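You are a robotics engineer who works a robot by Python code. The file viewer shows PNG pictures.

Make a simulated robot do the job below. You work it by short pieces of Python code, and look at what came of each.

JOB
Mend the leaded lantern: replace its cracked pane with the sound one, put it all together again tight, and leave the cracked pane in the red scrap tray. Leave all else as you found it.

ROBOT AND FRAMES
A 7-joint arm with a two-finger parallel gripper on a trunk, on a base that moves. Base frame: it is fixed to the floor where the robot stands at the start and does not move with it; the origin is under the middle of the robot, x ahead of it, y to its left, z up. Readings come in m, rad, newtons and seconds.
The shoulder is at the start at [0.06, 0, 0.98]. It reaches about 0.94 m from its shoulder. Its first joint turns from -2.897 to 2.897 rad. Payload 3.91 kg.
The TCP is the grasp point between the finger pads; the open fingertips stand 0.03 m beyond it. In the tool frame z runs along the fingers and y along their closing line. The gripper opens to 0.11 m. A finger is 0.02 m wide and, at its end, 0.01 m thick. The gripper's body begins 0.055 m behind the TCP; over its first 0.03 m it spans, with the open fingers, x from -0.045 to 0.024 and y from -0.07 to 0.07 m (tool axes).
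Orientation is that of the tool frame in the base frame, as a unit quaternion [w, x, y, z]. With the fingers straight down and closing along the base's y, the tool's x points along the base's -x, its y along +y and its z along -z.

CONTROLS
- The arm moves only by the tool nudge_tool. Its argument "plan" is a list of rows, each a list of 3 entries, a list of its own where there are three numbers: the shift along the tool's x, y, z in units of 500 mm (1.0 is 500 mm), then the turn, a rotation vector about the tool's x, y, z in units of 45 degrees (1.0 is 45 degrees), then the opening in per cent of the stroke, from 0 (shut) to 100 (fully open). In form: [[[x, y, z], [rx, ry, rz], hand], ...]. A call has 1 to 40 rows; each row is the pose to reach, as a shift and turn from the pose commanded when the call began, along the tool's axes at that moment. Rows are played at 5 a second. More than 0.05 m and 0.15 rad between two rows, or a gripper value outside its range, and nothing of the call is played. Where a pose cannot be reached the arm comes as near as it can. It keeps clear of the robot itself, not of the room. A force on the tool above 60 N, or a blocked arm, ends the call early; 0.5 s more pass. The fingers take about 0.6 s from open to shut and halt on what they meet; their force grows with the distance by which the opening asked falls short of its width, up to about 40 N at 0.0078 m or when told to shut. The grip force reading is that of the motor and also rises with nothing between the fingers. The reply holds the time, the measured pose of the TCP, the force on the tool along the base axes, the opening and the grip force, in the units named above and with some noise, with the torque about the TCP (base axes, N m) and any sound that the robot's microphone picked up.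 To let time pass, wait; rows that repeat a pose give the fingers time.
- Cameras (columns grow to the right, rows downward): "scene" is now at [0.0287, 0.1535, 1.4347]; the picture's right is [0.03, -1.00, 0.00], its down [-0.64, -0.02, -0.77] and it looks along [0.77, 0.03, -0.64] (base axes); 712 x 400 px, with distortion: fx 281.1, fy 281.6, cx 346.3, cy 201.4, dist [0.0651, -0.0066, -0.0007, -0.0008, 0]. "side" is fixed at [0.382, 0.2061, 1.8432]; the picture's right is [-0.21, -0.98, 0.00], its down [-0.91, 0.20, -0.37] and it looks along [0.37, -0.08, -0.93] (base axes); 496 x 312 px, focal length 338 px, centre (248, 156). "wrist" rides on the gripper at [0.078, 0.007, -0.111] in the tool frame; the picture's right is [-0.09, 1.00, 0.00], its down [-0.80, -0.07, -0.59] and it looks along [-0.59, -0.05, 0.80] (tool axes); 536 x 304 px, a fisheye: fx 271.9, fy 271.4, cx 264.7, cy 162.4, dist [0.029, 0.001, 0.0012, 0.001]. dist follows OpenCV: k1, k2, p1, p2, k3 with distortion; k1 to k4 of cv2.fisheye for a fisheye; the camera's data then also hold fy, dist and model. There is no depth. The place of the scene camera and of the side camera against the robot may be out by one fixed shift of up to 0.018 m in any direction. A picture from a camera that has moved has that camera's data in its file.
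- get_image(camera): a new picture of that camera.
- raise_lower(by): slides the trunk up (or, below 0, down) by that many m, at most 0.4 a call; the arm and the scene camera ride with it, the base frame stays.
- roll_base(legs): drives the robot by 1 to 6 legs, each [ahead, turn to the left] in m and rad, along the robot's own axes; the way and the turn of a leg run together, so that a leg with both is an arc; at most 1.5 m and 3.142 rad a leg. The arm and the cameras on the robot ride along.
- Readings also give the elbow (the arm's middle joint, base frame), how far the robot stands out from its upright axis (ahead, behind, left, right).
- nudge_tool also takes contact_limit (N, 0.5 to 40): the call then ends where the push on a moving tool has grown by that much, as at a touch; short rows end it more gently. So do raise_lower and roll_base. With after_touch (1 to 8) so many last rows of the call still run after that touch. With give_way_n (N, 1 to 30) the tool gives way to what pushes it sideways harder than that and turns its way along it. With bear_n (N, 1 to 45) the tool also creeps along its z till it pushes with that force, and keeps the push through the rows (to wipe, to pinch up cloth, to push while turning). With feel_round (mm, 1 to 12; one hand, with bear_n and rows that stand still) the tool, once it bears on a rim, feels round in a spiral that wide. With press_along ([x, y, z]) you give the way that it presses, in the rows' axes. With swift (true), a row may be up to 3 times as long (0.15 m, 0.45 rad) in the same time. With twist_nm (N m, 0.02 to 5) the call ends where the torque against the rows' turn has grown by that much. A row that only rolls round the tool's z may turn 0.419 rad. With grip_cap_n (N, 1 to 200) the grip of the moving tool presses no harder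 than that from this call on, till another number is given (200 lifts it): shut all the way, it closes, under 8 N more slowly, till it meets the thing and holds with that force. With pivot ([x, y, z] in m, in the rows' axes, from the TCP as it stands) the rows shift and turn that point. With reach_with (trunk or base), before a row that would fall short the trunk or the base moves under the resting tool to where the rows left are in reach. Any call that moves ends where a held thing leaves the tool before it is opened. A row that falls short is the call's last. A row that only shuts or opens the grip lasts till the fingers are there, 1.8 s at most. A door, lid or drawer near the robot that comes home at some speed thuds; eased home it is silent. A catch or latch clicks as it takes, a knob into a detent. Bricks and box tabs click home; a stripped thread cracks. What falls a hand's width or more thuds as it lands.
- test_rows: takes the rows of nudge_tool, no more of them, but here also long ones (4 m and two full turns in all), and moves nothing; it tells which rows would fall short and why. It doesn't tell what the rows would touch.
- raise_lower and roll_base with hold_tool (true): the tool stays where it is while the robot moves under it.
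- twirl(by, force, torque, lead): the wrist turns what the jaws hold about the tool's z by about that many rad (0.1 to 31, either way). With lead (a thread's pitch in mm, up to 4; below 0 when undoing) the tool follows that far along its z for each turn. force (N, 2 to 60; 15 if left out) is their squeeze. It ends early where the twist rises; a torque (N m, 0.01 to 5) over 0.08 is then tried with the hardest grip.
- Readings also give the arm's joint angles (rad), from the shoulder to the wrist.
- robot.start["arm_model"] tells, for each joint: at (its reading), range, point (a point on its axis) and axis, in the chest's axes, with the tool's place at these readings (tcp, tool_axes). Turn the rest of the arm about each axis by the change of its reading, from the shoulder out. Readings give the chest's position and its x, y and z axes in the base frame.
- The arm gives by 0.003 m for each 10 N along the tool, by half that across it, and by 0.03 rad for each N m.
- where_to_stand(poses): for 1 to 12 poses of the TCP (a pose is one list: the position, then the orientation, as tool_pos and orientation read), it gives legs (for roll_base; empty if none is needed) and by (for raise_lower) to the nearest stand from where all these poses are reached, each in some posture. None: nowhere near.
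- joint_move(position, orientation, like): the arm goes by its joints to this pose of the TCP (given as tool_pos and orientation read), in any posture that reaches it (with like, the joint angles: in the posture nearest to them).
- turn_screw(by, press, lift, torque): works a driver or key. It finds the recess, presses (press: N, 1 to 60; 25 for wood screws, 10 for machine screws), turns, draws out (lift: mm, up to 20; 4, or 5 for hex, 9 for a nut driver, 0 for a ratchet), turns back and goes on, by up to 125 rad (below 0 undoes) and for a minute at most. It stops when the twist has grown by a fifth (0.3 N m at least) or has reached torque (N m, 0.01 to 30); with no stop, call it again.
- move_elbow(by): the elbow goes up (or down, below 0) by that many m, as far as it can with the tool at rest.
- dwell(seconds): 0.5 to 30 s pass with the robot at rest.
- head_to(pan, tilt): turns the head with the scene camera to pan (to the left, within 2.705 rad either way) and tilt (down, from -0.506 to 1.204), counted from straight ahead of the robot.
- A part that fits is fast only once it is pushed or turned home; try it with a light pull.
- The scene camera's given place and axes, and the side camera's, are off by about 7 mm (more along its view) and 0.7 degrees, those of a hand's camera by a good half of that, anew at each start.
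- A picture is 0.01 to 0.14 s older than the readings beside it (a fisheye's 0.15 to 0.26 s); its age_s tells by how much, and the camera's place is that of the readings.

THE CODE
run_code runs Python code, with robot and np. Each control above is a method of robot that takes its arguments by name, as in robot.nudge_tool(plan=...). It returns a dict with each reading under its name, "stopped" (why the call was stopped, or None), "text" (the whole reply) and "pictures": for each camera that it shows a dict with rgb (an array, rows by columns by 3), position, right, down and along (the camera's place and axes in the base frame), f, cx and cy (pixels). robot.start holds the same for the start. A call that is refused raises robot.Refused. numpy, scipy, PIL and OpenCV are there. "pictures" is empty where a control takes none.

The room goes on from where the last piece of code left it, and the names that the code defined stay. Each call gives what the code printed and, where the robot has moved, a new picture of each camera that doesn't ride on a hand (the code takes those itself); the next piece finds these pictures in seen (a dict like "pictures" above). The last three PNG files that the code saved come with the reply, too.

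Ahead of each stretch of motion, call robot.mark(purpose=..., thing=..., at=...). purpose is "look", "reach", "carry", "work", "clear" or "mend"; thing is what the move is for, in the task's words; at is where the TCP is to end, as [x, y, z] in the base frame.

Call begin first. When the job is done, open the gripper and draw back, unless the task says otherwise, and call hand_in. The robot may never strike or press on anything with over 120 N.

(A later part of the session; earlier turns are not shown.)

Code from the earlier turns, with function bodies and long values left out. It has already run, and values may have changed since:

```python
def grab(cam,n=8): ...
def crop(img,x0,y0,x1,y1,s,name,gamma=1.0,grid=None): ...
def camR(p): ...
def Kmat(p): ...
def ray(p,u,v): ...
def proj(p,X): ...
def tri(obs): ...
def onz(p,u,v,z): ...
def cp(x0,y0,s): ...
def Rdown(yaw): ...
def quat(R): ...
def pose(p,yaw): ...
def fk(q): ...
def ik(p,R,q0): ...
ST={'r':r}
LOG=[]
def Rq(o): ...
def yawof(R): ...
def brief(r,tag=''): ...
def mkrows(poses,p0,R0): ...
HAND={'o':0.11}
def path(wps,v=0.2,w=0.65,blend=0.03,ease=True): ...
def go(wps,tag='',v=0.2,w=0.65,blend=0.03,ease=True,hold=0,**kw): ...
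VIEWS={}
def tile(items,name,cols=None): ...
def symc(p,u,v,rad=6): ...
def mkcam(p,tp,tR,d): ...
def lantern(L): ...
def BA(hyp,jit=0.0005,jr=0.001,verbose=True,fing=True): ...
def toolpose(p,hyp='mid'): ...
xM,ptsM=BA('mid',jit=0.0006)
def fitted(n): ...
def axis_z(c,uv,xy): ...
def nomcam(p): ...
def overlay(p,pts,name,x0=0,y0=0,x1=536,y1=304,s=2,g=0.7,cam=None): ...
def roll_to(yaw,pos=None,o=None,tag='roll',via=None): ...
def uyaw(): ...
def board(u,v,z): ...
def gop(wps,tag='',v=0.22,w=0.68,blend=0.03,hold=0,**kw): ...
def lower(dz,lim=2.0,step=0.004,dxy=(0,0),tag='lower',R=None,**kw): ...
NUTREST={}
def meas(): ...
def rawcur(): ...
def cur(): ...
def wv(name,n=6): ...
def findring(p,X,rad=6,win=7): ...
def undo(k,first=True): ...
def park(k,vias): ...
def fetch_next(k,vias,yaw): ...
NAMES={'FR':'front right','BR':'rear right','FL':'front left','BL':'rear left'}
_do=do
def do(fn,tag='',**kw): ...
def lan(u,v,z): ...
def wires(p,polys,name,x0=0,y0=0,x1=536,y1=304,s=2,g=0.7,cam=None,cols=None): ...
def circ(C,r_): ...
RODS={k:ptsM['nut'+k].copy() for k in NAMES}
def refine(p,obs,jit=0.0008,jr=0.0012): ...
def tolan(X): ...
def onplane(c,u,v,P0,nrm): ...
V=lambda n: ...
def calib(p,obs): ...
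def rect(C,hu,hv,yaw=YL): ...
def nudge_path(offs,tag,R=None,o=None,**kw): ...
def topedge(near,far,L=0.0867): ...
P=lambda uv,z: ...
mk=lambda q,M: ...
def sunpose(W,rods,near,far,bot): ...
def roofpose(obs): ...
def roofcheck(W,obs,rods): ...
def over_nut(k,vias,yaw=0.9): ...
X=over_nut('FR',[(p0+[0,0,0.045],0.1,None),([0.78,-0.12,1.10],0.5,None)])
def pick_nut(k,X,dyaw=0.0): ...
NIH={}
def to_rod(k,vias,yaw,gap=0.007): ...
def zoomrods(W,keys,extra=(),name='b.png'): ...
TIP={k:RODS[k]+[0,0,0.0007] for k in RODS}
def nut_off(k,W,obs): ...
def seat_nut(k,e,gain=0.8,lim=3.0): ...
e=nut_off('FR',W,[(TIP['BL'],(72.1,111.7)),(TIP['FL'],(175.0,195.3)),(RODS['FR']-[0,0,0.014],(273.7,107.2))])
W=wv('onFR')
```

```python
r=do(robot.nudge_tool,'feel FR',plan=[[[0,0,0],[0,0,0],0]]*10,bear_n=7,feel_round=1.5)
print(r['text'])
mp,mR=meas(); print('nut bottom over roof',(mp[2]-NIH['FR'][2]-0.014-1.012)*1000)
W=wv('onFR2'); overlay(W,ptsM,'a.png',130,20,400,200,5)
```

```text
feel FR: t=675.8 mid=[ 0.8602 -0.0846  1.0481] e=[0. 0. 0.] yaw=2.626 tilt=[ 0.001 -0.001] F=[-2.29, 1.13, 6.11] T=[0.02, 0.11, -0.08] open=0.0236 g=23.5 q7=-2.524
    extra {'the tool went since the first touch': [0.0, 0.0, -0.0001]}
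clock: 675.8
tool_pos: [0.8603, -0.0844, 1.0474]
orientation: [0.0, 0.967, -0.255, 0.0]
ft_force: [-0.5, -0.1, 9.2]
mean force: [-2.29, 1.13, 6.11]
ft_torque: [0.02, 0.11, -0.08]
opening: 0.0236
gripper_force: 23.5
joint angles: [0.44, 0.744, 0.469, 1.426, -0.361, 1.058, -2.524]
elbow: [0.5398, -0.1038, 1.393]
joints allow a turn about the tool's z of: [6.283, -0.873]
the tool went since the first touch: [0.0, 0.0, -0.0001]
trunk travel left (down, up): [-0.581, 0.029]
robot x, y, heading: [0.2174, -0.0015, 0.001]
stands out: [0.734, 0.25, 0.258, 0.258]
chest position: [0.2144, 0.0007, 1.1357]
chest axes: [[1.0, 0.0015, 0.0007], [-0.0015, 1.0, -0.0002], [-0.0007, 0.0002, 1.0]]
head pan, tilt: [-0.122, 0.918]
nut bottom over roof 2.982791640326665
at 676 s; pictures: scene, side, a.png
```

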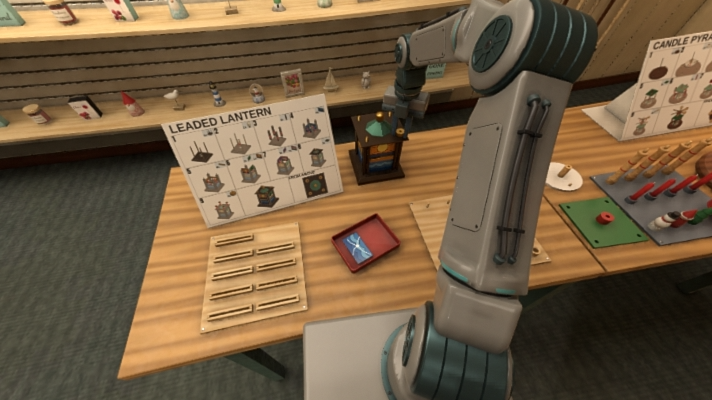

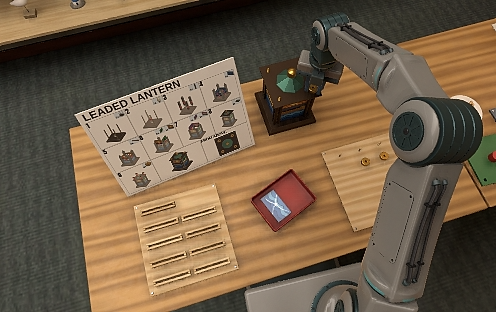

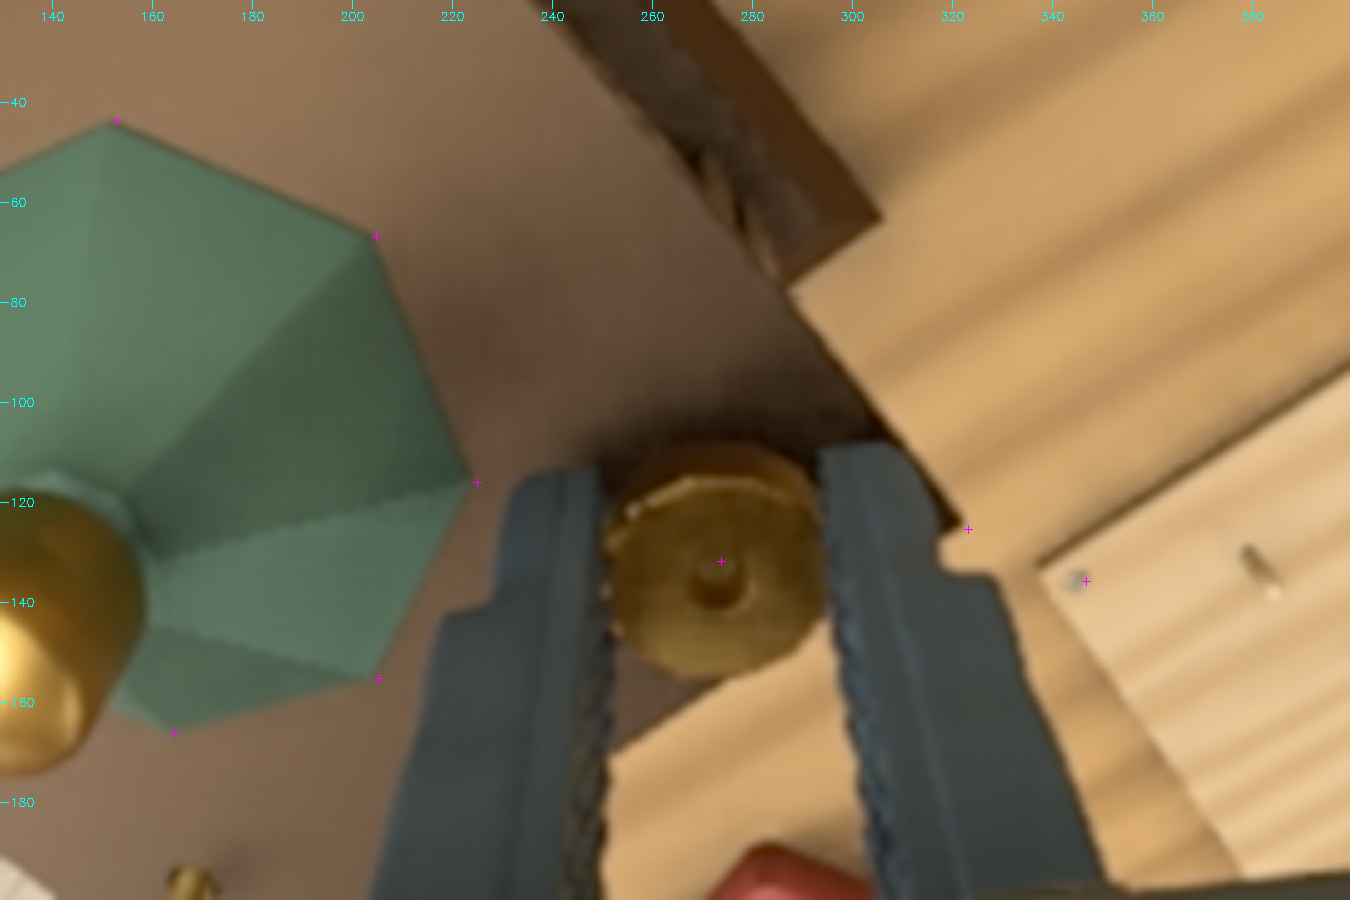

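```python
r=do(robot.nudge_tool,'ease',plan=[[[0,0,-0.002/0.5],[0,0,0],0]]*2)
def doup(k,torque=0.5):
    robot.mark(purpose='work',thing=NAMES[k]+' thumb nut: screw tight',at=[float(RODS[k][0]),float(RODS[k][1]),1.045])
    r=do(robot.twirl,'twirl on '+k,by=31,force=15,lead=1.0,torque=torque)
    return r
r=doup('FR'); print(r['text'])
W=wv('tightFR'); overlay(W,ptsM,'a.png',130,20,400,200,5)
```

```text
ease: t=676.3 mid=[ 0.8595 -0.0841  1.0479] e=[-0.7  0.5 -2.2] yaw=2.610 tilt=[ 0.001 -0.004] F=[-1.0, -0.7, 2.7] T=[0.02, 0.02, -0.01] open=0.0236 g=23.4 q7=-2.508
twirl on FR: t=739.2 mid=[ 0.86   -0.0864  1.0438] e=[-0.  -1.9  0. ] yaw=-2.822 tilt=[0.011 0.011] F=[0.25, 0.09, 0.16] T=[-0.02, 0.04, -0.04] open=0.0376 g=0.0 q7=2.325
    extra {'fingers rolled': 21.118, 'strokes': 7}
clock: 739.2
tool_pos: [0.8597, -0.0866, 1.0429]
orientation: [-0.005, 0.987, 0.159, 0.005]
ft_force: [0.6, -0.4, -0.4]
mean force: [0.25, 0.09, 0.16]
ft_torque: [-0.02, 0.04, -0.04]
opening: 0.0376
gripper_force: 0.0
joint angles: [-0.246, 0.787, -0.642, 1.438, 0.517, 1.079, 2.325]
elbow: [0.5615, 0.0504, 1.3843]
trunk travel left (down, up): [-0.581, 0.029]
robot x, y, heading: [0.2174, -0.0015, 0.001]
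stands out: [0.744, 0.25, 0.258, 0.258]
chest position: [0.2164, 0.0012, 1.1364]
chest axes: [[1.0, 0.0013, -0.0001], [-0.0013, 1.0, -0.0001], [0.0001, 0.0001, 1.0]]
head pan, tilt: [-0.122, 0.918]
fingers rolled: 21.118
strokes: 7
at 739 s; pictures: scene, side, a.png
```

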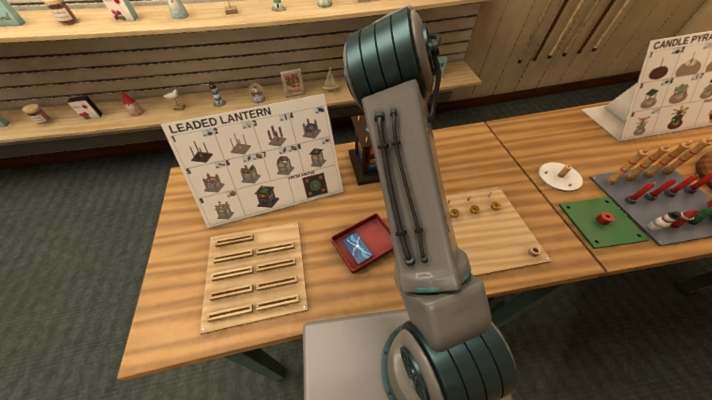

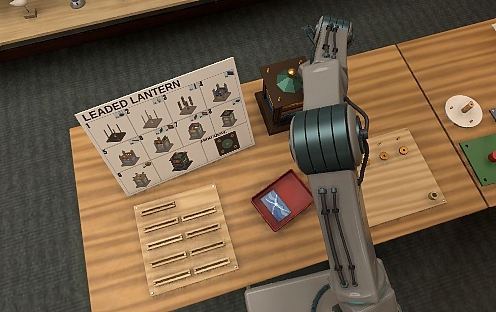

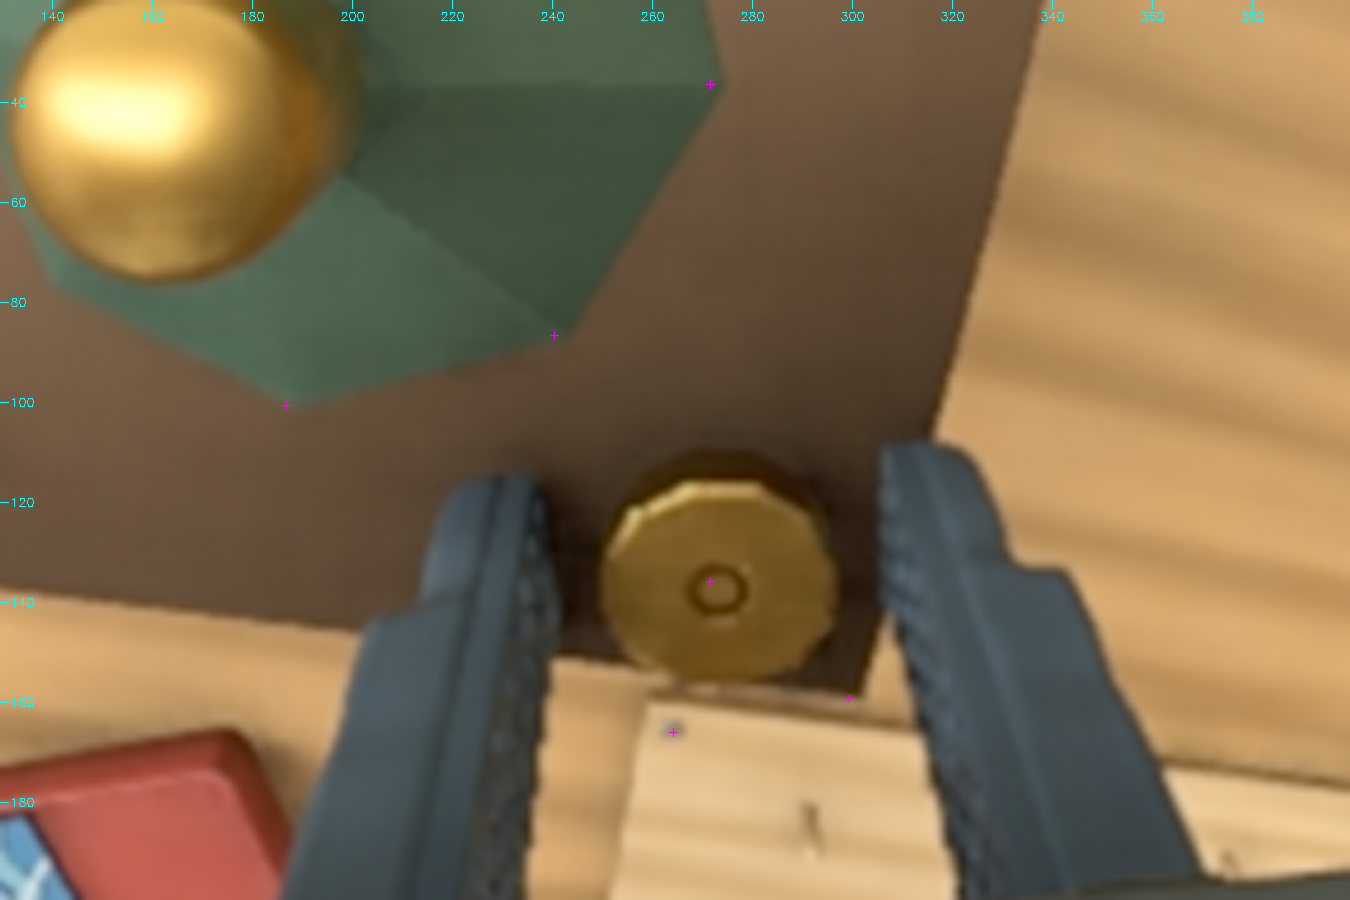

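```python
import inspect
W=wv('fr_mid'); 
from PIL import Image
im=Image.fromarray(W['rgb']).resize((1608,912),Image.LANCZOS); im.save('a.png')
print(meas(), ST['r']['text'])
print(NIH)
```

```text
(array([ 0.86  , -0.0864,  1.0438]), array([[ 0.9493,  0.3142,  0.0107],
       [ 0.3141, -0.9493,  0.0107],
       [ 0.0135, -0.0068, -0.9999]])) clock: 739.2
tool_pos: [0.8597, -0.0866, 1.0429]
orientation: [-0.005, 0.987, 0.159, 0.005]
ft_force: [0.6, -0.4, -0.4]
mean force: [0.25, 0.09, 0.16]
ft_torque: [-0.02, 0.04, -0.04]
opening: 0.0376
gripper_force: 0.0
joint angles: [-0.246, 0.787, -0.642, 1.438, 0.517, 1.079, 2.325]
elbow: [0.5615, 0.0504, 1.3843]
trunk travel left (down, up): [-0.581, 0.029]
robot x, y, heading: [0.2174, -0.0015, 0.001]
stands out: [0.744, 0.25, 0.258, 0.258]
chest position: [0.2164, 0.0012, 1.1364]
chest axes: [[1.0, 0.0013, -0.0001], [-0.0013, 1.0, -0.0001], [0.0001, 0.0001, 1.0]]
head pan, tilt: [-0.122, 0.918]
fingers rolled: 21.118
strokes: 7
{'FR': array([-0.0005,  0.0002,  0.0191])}
at 739 s; pictures: a.png
```

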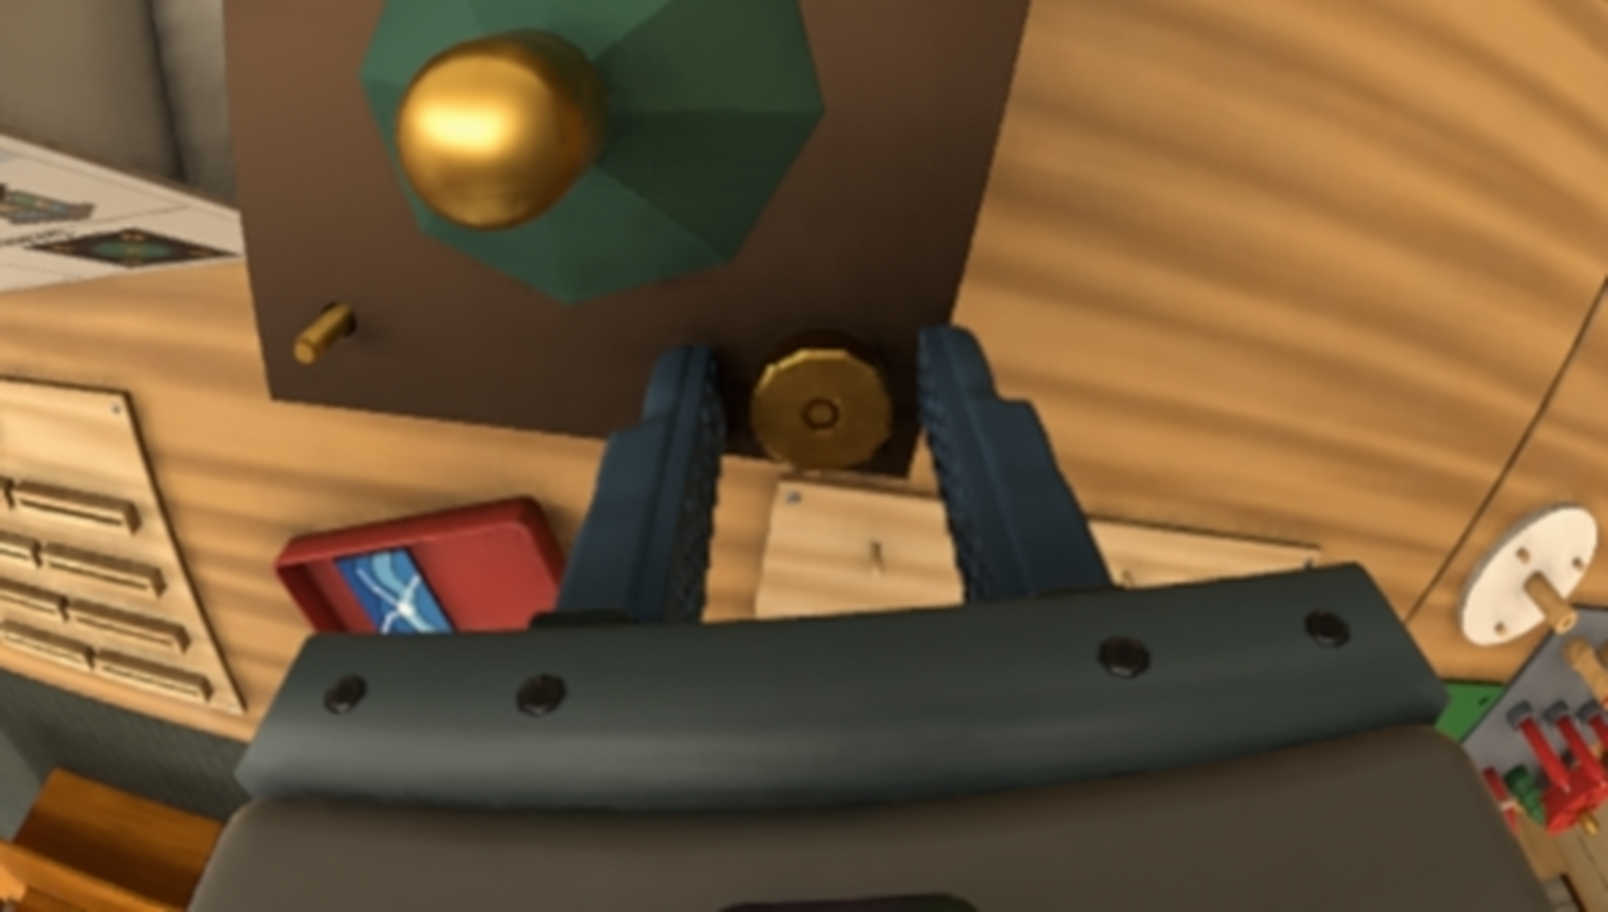

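```python
HAND['o']=0.0376
robot.mark(purpose='work',thing=NAMES['FR']+' thumb nut: screw tight',at=[float(RODS['FR'][0]),float(RODS['FR'][1]),1.045])
r=nudge_path([[0.0002,0.0006,0.002]],'ease up',R=Rdown(uyaw()))
r=doup('FR')
print(r['text'])
print(meas(),uyaw())
W=wv('fr_done'); Image.fromarray(W['rgb']).resize((1608,912),Image.LANCZOS).save('a.png')
```

```text
ease up: t=739.9 mid=[ 0.8585 -0.085   1.0457] e=[-1.6  0.4 -0.1] yaw=-2.823 tilt=[0.    0.002] F=[0.4, 0.2, 0.1] T=[0.03, 0.01, 0.02] open=0.0376 g=0.1 q7=2.334
twirl on FR: t=794.7 mid=[ 0.8593 -0.0846  1.0455] e=[-0.2  0.7  0. ] yaw=-3.057 tilt=[0.008 0.007] F=[0.01, -0.17, 0.09] T=[0.04, 0.0, -0.01] open=0.0373 g=0.1 q7=2.55
    STOP: it turns too hard, or the strokes slip, at about 0.33 N m
    extra {'fingers rolled': 9.25, 'strokes': 6}
clock: 794.7
tool_pos: [0.8582, -0.0849, 1.0444]
orientation: [-0.003, 0.999, 0.042, 0.004]
ft_force: [-0.1, 0.0, 0.2]
mean force: [0.01, -0.17, 0.09]
ft_torque: [0.04, 0.0, -0.01]
opening: 0.0373
gripper_force: 0.1
joint angles: [-0.262, 0.791, -0.668, 1.438, 0.531, 1.087, 2.55]
elbow: [0.5633, 0.0553, 1.382]
trunk travel left (down, up): [-0.581, 0.029]
robot x, y, heading: [0.2173, -0.0015, 0.001]
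stands out: [0.745, 0.25, 0.258, 0.258]
chest position: [0.2163, 0.0012, 1.1364]
chest axes: [[1.0, 0.0013, -0.0001], [-0.0013, 1.0, -0.0001], [0.0001, 0.0001, 1.0]]
head pan, tilt: [-0.122, 0.918]
fingers rolled: 9.25
strokes: 6
stopped: it turns too hard, or the strokes slip, at about 0.33 N m
(array([ 0.8593, -0.0846,  1.0455]), array([[ 0.9964,  0.0846,  0.0083],
       [ 0.0846, -0.9964,  0.0065],
       [ 0.0088, -0.0058, -0.9999]])) -3.05693623586751
at 795 s; pictures: scene, side, a.png
```

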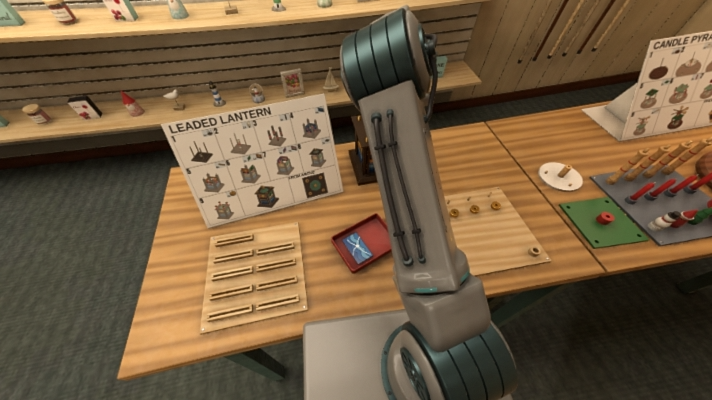

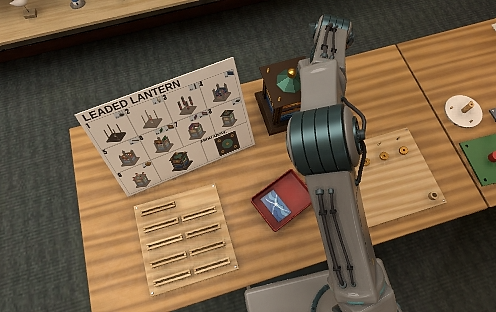

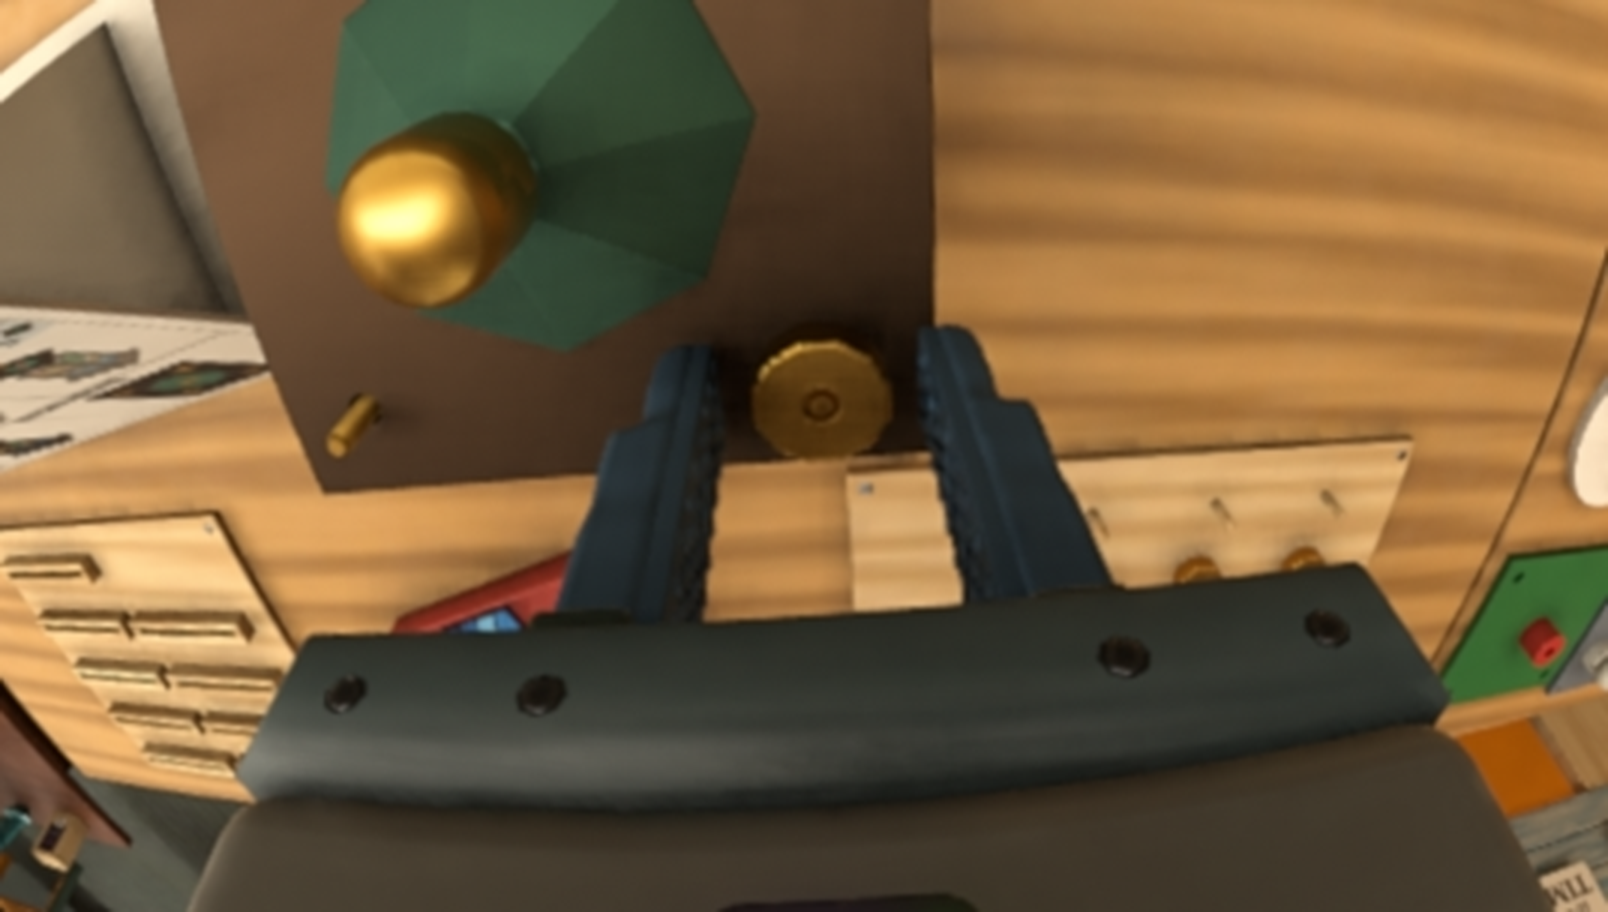

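```python
overlay(W,ptsM,'a.png',0,0,536,215,3)
print([k for k in VIEWS])
```

```text
['W2', 'W3', 'W0', 'W3b', 'W4', 'W5', 'W6', 'W7', 'W8', 'Wa', 'Wb', 'W9', 'W10', 'nutFR_down', 'BR_top', 'BR_off', 'downBR', 'FL_top', 'FL_off', 'downFL', 'BL_top', 'BL_off', 'downBL', 'knob_pre', 'knob_grip', 'roof_lifted', 'roof_down', 'roof_released', 'sun_over', 'sun_pre', 'sun_grip', 'sun_lifted', 'sun_hover', 'sun_slot', 'sun_slot2', 'sun_slot3', 'sun_released', 'came_over', 'came_grip', 'came_lifted', 'came_down', 'came_released', 'crack_over', 'crack_grip', 'crack_lifted', 'tray_touch', 'tray_released', 'spare_over', 'spare_pre', 'spare_grip', 'spare_hover', 'spare_in', 'came_over2', 'came_hover', 'came_in', 'came_in2', 'came_seat', 'sun_over2', 'sun_hover2', 'sun_hover3', 'sun_in', 'sun_rel', 'roof_pre2', 'roof_hover', 'roof_hover2', 'roof_on', 'roof_rel', 'pickFR', 'heldFR', 'rodFR', 'onFR', 'onFR2', 'tightFR', 'fr_mid', 'fr_done']
at 795 s; pictures: a.png
```

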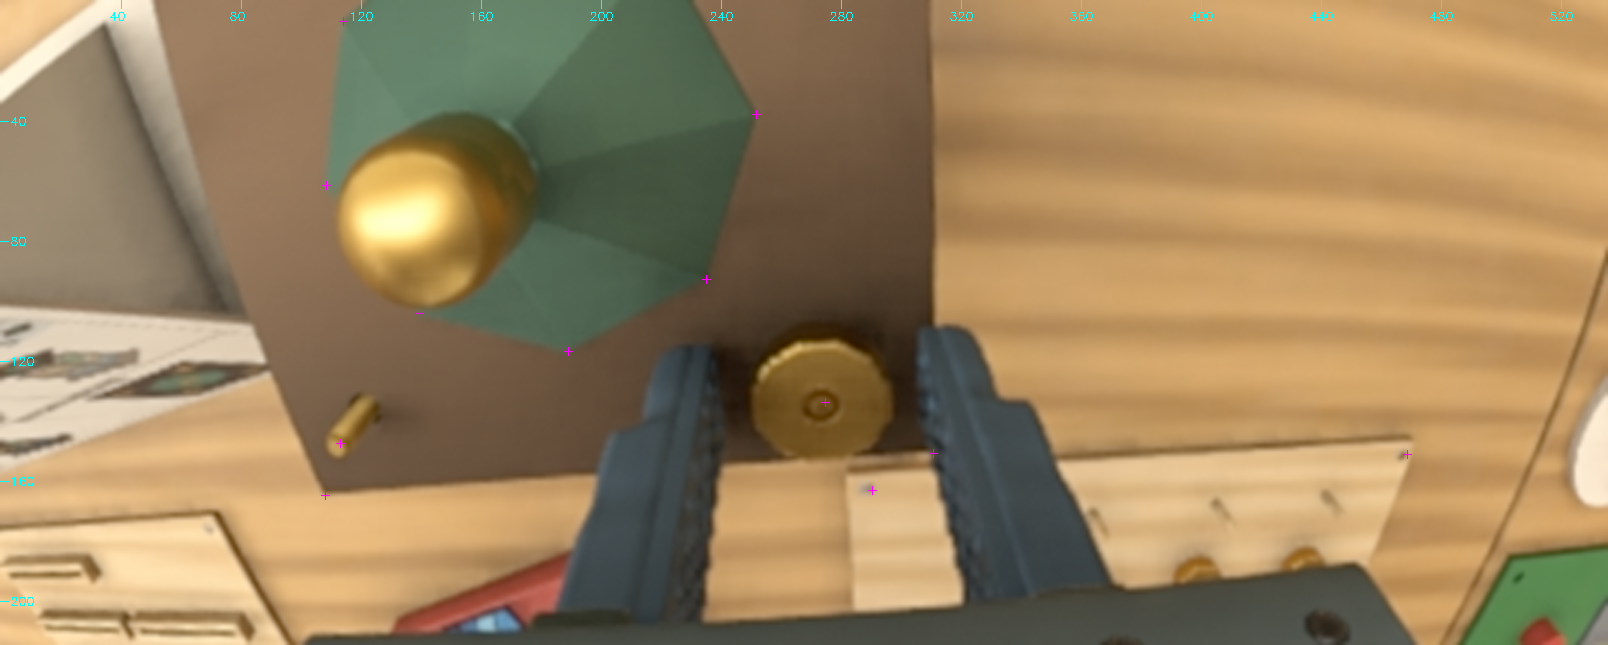

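```python
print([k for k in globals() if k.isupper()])
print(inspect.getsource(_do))
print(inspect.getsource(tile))
for k in ['W2','W3','W3b','W4','W5','W6','W7','W8','W9','W10','Wa','Wb','BR_top','FL_top','BL_top']:
    p=VIEWS[k]; print(k,p['tp'].round(4),round(yawof(p['tR']),2),p.get('open'))
```

```text
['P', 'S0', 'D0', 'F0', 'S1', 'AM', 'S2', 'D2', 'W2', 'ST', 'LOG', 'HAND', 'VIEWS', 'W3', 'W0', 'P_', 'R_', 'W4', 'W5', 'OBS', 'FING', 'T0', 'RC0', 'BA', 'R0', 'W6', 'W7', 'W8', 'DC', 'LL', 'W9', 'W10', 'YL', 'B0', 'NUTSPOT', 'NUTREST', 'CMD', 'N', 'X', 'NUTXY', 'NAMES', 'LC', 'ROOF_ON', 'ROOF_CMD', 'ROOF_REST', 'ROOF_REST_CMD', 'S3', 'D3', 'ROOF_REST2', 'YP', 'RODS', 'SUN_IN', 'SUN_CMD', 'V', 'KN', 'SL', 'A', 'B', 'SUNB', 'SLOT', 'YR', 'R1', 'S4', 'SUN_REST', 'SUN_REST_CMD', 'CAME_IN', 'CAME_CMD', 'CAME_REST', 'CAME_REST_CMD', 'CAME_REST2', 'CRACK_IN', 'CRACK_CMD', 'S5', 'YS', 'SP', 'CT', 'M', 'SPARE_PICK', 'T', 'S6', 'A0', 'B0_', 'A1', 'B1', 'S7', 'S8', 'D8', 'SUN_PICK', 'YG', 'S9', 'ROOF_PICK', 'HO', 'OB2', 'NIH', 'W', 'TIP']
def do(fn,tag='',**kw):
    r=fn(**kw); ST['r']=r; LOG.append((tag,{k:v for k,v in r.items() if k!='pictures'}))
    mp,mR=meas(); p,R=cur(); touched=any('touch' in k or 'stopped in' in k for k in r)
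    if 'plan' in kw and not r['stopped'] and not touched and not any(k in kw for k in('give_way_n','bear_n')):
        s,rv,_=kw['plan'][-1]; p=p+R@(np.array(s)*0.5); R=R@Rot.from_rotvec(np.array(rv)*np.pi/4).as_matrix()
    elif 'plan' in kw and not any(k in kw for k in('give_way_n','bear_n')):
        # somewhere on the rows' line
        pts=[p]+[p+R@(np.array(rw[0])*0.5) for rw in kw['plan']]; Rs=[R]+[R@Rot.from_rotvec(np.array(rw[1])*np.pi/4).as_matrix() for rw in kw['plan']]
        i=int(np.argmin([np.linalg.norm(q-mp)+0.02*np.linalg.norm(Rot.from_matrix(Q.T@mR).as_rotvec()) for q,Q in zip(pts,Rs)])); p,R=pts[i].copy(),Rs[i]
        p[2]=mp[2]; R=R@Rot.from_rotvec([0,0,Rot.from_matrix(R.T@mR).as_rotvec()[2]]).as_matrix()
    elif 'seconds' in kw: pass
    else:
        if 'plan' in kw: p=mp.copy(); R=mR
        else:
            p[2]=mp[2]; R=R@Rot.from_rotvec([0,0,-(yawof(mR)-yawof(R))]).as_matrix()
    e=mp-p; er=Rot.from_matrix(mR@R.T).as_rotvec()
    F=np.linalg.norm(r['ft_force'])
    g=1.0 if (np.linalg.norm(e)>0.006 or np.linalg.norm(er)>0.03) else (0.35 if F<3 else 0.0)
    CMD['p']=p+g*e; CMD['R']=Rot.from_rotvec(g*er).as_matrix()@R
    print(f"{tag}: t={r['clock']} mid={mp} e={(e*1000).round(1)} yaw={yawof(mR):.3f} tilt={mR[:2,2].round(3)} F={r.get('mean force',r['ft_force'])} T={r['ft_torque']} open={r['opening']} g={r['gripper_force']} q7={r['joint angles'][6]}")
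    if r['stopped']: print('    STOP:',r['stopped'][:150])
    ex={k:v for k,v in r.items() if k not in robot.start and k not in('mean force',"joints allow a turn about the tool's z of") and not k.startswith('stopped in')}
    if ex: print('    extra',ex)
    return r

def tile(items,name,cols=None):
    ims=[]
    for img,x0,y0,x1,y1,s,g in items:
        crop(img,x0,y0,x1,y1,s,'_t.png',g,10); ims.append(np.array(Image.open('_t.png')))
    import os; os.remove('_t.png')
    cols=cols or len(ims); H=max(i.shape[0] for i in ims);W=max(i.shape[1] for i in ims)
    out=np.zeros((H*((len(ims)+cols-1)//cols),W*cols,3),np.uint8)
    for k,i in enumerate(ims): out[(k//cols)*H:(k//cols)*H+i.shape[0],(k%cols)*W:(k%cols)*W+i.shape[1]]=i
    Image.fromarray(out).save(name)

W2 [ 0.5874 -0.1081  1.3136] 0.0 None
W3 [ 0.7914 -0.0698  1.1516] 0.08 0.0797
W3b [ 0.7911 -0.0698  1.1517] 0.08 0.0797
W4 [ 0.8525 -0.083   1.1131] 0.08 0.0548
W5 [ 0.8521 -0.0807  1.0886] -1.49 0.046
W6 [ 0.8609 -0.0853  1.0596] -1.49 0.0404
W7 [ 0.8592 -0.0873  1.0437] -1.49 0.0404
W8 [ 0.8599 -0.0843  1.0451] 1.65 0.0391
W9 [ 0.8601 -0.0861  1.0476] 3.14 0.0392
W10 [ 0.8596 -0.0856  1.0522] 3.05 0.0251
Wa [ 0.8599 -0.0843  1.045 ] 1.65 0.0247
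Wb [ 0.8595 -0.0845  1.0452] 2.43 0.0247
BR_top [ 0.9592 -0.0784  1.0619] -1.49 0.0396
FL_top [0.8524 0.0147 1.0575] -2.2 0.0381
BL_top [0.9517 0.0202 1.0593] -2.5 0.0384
at 795 s; pictures: none, as the robot has not moved
```

```python
for tag,r in LOG:
    if 'fingers rolled' in r or 'nut' in tag.lower() or 'undo' in tag.lower() or 'turn' in tag.lower():
        print(tag,r['clock'],r['tool_pos'],r['ft_torque'],r.get('fingers rolled'),r.get('strokes'),r['stopped'],r['opening'])
tile([(VIEWS[k]['f32'],235,95,315,175,7,0.7) for k in ['W7','fr_mid','fr_done']],'a.png')
```

```text
above FR turned 15.1 [0.8521, -0.0807, 1.0886] [-0.03, 0.0, 0.0] None None None 0.046
twirl1 41.8 [0.8599, -0.0843, 1.0451] [0.02, -0.01, 0.0] -6.283 3 None 0.0391
turn 45.0 [0.8595, -0.0845, 1.0452] [-0.02, -0.03, -0.02] None None None 0.0247
twirl2 115.3 [0.8601, -0.0861, 1.0476] [0.05, 0.0, -0.02] -16.406 6 None 0.0392
twirl3 129.4 [0.8596, -0.0856, 1.0522] [0.02, 0.02, 0.02] -4.538 2 it has come off its thread and is still held 0.0251
twirl BR 208.1 [0.9589, -0.0758, 1.0472] [0.01, 0.03, 0.0] -17.977 6 None 0.0374
twirl BR 251.1 [0.9602, -0.0762, 1.0568] [-0.01, 0.03, -0.02] -9.425 4 it has come off its thread and is still held 0.0235
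twirl FL 327.8 [0.8522, 0.0154, 1.0493] [0.03, 0.0, 0.02] -17.977 6 None 0.0376
twirl FL 370.4 [0.8519, 0.0144, 1.0555] [0.01, 0.0, -0.02] -10.123 4 it has come off its thread and is still held 0.0236
twirl BL 449.0 [0.9509, 0.0212, 1.0457] [-0.01, 0.0, -0.01] -17.977 6 None 0.0375
twirl BL 492.1 [0.9518, 0.0228, 1.0541] [0.02, -0.01, 0.02] -9.599 4 it has come off its thread and is still held 0.0236
to nut FR 649.6 [0.6586, -0.1563, 0.9066] [-0.01, 0.0, 0.01] None None None 0.0403
round nut 651.4 [0.6576, -0.1552, 0.8894] [0.04, -0.02, 0.0] None None None 0.0321
grip nut 652.6 [0.6577, -0.1553, 0.8892] [0.01, 0.05, 0.0] None None None 0.0237
nut on FR 657.9 [0.8597, -0.085, 1.0566] [0.02, 0.04, 0.0] None None stopped in row 7: the force on the tool changed by as much as was asked; the commanded pose now lies on the row's line, as far along as the tool got 0.0237
twirl on FR 739.2 [0.8597, -0.0866, 1.0429] [-0.02, 0.04, -0.04] 21.118 7 None 0.0376
twirl on FR 794.7 [0.8582, -0.0849, 1.0444] [0.04, 0.0, -0.01] 9.25 6 it turns too hard, or the strokes slip, at about 0.33 N m 0.0373
at 795 s; pictures: a.png
```

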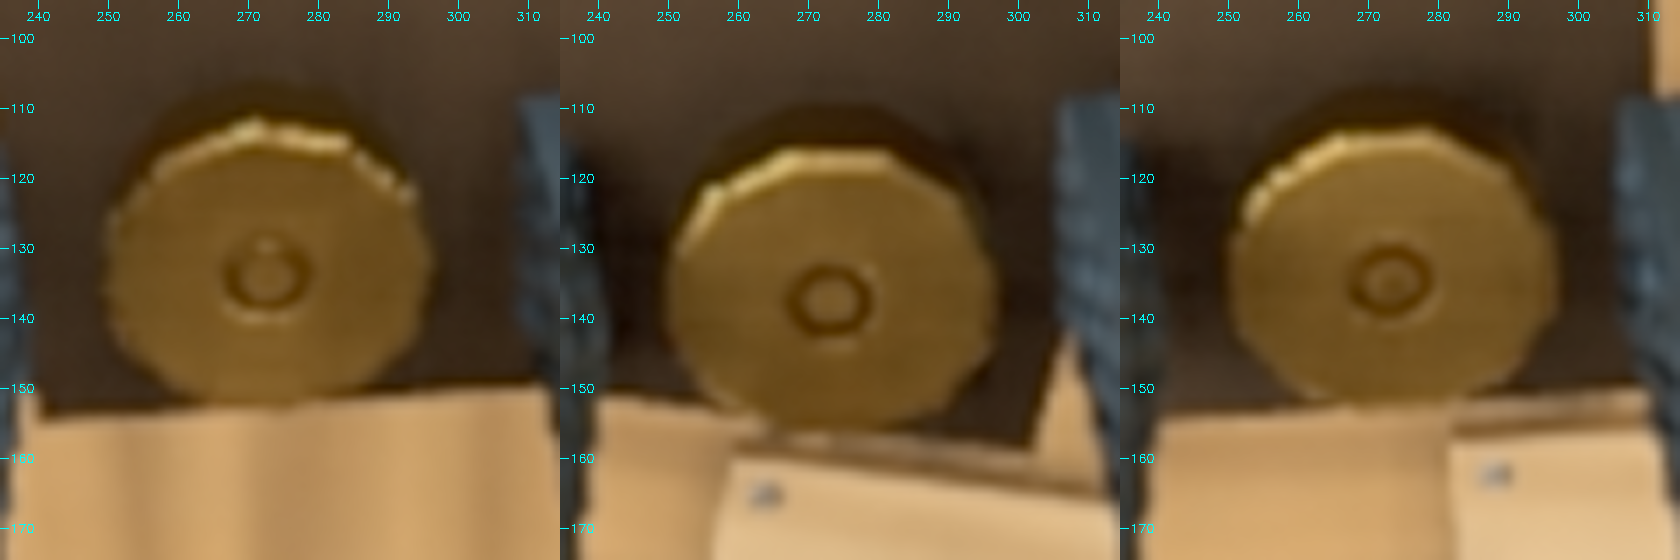

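```python
for k in NUTREST: print(k,NUTREST[k])
c=nomcam(W)
for uv in [(369.5,177.5),(410.5,174),(447,171)]: print(onz(c,*uv,0.857))
crop(W['f32'],340,150,470,200,10,'a.png',0.8,10)
for k in ['downBR','downFL','downBL']: print(k,VIEWS[k]['tp'],yawof(VIEWS[k]['tR']),VIEWS[k]['open'])
```

```text
FR (array([ 0.659 , -0.1553,  0.8915]), array([[-0.5426, -0.84  ,  0.0018],
       [-0.84  ,  0.5426, -0.0007],
       [-0.0004, -0.0019, -1.    ]]))
BR (array([ 0.6623, -0.224 ,  0.8934]), array([[-0.6217, -0.7832, -0.0074],
       [-0.7832,  0.6217, -0.0077],
       [ 0.0107,  0.001 , -0.9999]]))
FL (array([ 0.6683, -0.2868,  0.893 ]), array([[-0.621 , -0.7838, -0.0027],
       [-0.7838,  0.621 , -0.0002],
       [ 0.0018,  0.002 , -1.    ]]))
BL (array([ 0.6732, -0.352 ,  0.8904]), array([[-0.6211, -0.7838, -0.0013],
       [-0.7838,  0.6211,  0.0019],
       [-0.0006,  0.0022, -1.    ]]))
[ 0.6916 -0.2317  0.857 ]
[ 0.697  -0.2997  0.857 ]
[ 0.7016 -0.369   0.857 ]
downBR [ 0.662  -0.2235  0.893 ] 0.9004506552782932 0.0231
downFL [ 0.6683 -0.2875  0.8923] 0.8995825439116236 0.0229
downBL [ 0.6734 -0.3518  0.8899] 0.8995805190492079 0.0234
at 795 s; pictures: a.png
```

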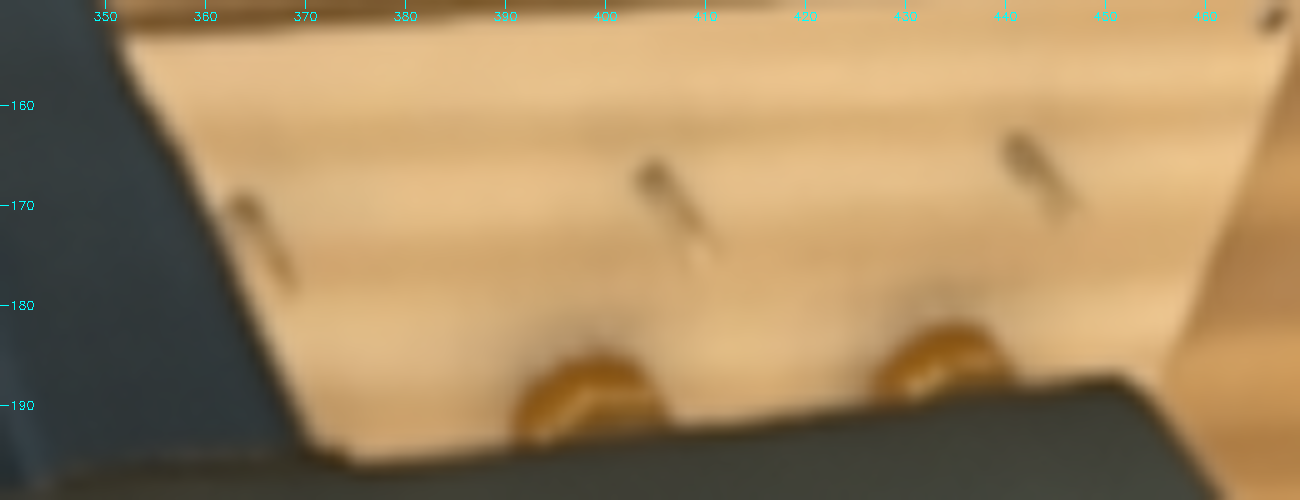

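```python
for uv in [(364,170),(405,167),(441,164.5)]: print(onz(c,*uv,0.857))
HAND['o']=0.0373
p0,_=cur(); y0=uyaw(); print(p0,y0)
YP_=0.9-3*np.pi/6
X=over_nut('BL',[(p0+[0,0,0.04],y0+0.1,0.04),([0.775,-0.19,1.07],-1.7,0.04)],yaw=YP_)
```

```text
[ 0.7056 -0.2198  0.857 ]
[ 0.7104 -0.2855  0.857 ]
[ 0.7146 -0.351   0.857 ]
[ 0.8594 -0.0847  1.0455] -3.05693623586751
to nut BL: t=799.6 mid=[ 0.6744 -0.3514  0.908 ] e=[1.2 0.6 1.5] yaw=-0.674 tilt=[-0.003  0.003] F=[-0.33, -0.02, -0.11] T=[-0.01, 0.01, 0.03] open=0.0394 g=0.0 q7=-0.168
(np.float64(271.3655554670552), np.float64(121.01758442395872)) [ 0.6746 -0.3521  0.871 ] [ 1.3555 -0.0467]
at 800 s; pictures: scene, side, a.png
```

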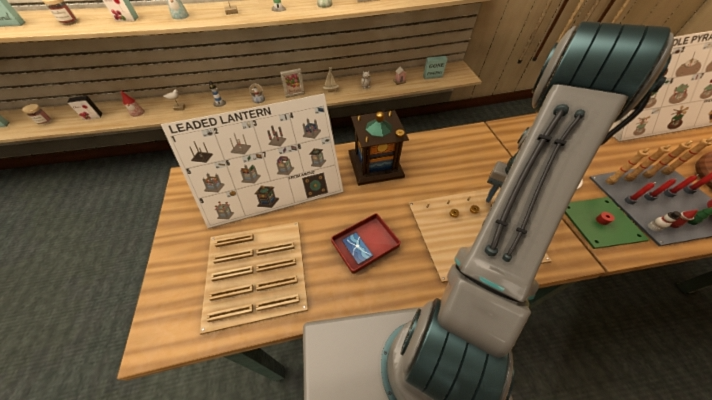

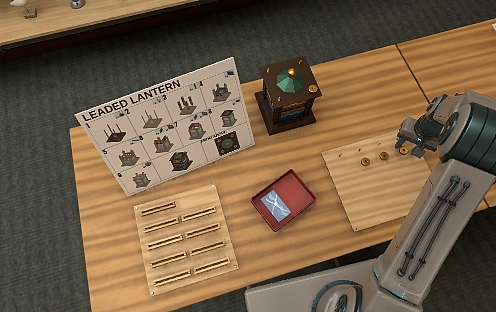

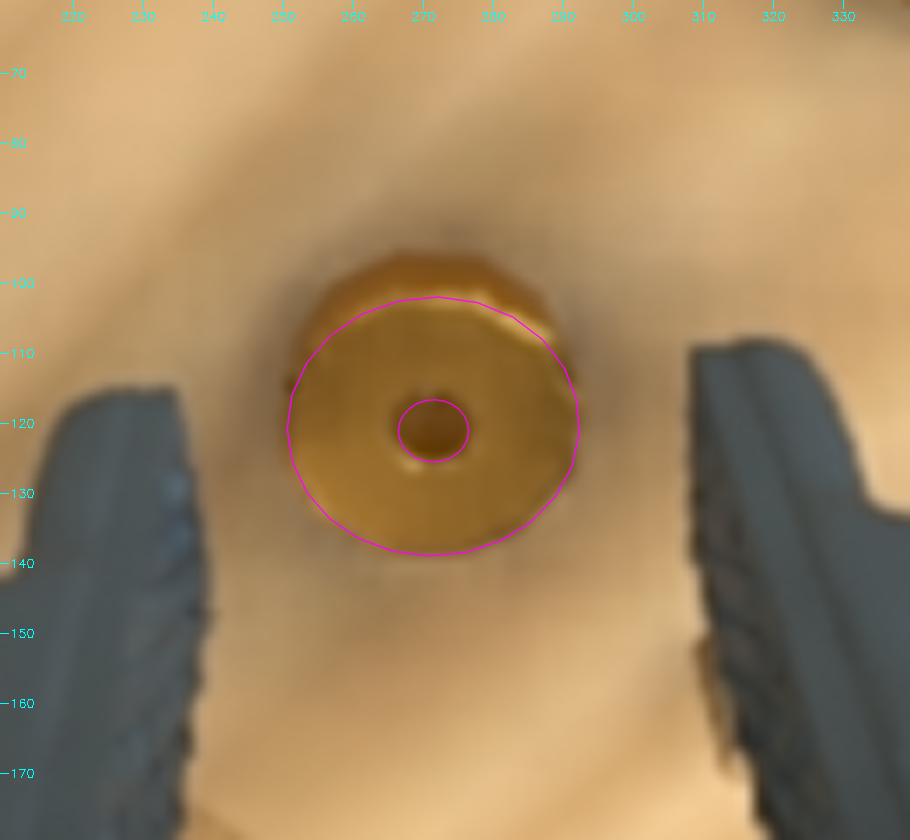

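```python
NIH['BL']=pick_nut('BL',X,0.0)
W=to_rod('BL',[([0.79,-0.17,1.10],-0.1,0),([0.875,-0.06,1.118],0.15,0),([0.943,0.013,1.114],0.3,0)],yaw=0.3)
zoomrods(W,['BR'],[RODS['BL']-[0,0,0.014]])
```

```text
round nut: t=801.0 mid=[ 0.6736 -0.3535  0.8884] e=[-0.2 -1.2 -1.1] yaw=-0.674 tilt=[-0.003  0.003] F=[-0.4, 0.6, -0.6] T=[0.0, 0.01, 0.02] open=0.0326 g=0.1 q7=-0.173
grip nut: t=802.2 mid=[ 0.6738 -0.3532  0.8883] e=[ 0.  -0.5 -0.8] yaw=-0.674 tilt=[-0.003  0.003] F=[0.0, -0.04, 0.51] T=[0.01, 0.0, 0.01] open=0.0236 g=24.8 q7=-0.173
nut in hand (np.float64(273.12130823798225), np.float64(133.56700563260705)) [ 1.9507  0.2728 17.3324]
to rod BL: t=806.5 mid=[0.9521 0.022  1.0629] e=[-2.   0.5 -1.4] yaw=0.302 tilt=[ 0.005 -0.003] F=[0.19, 0.23, -0.59] T=[-0.02, 0.03, -0.01] open=0.0236 g=24.3 q7=-0.22
predicted 114.5 104.6 origin 100 91
predicted 270.7 109.6 origin 257 96
at 807 s; pictures: scene, side, a.png, b.png
```

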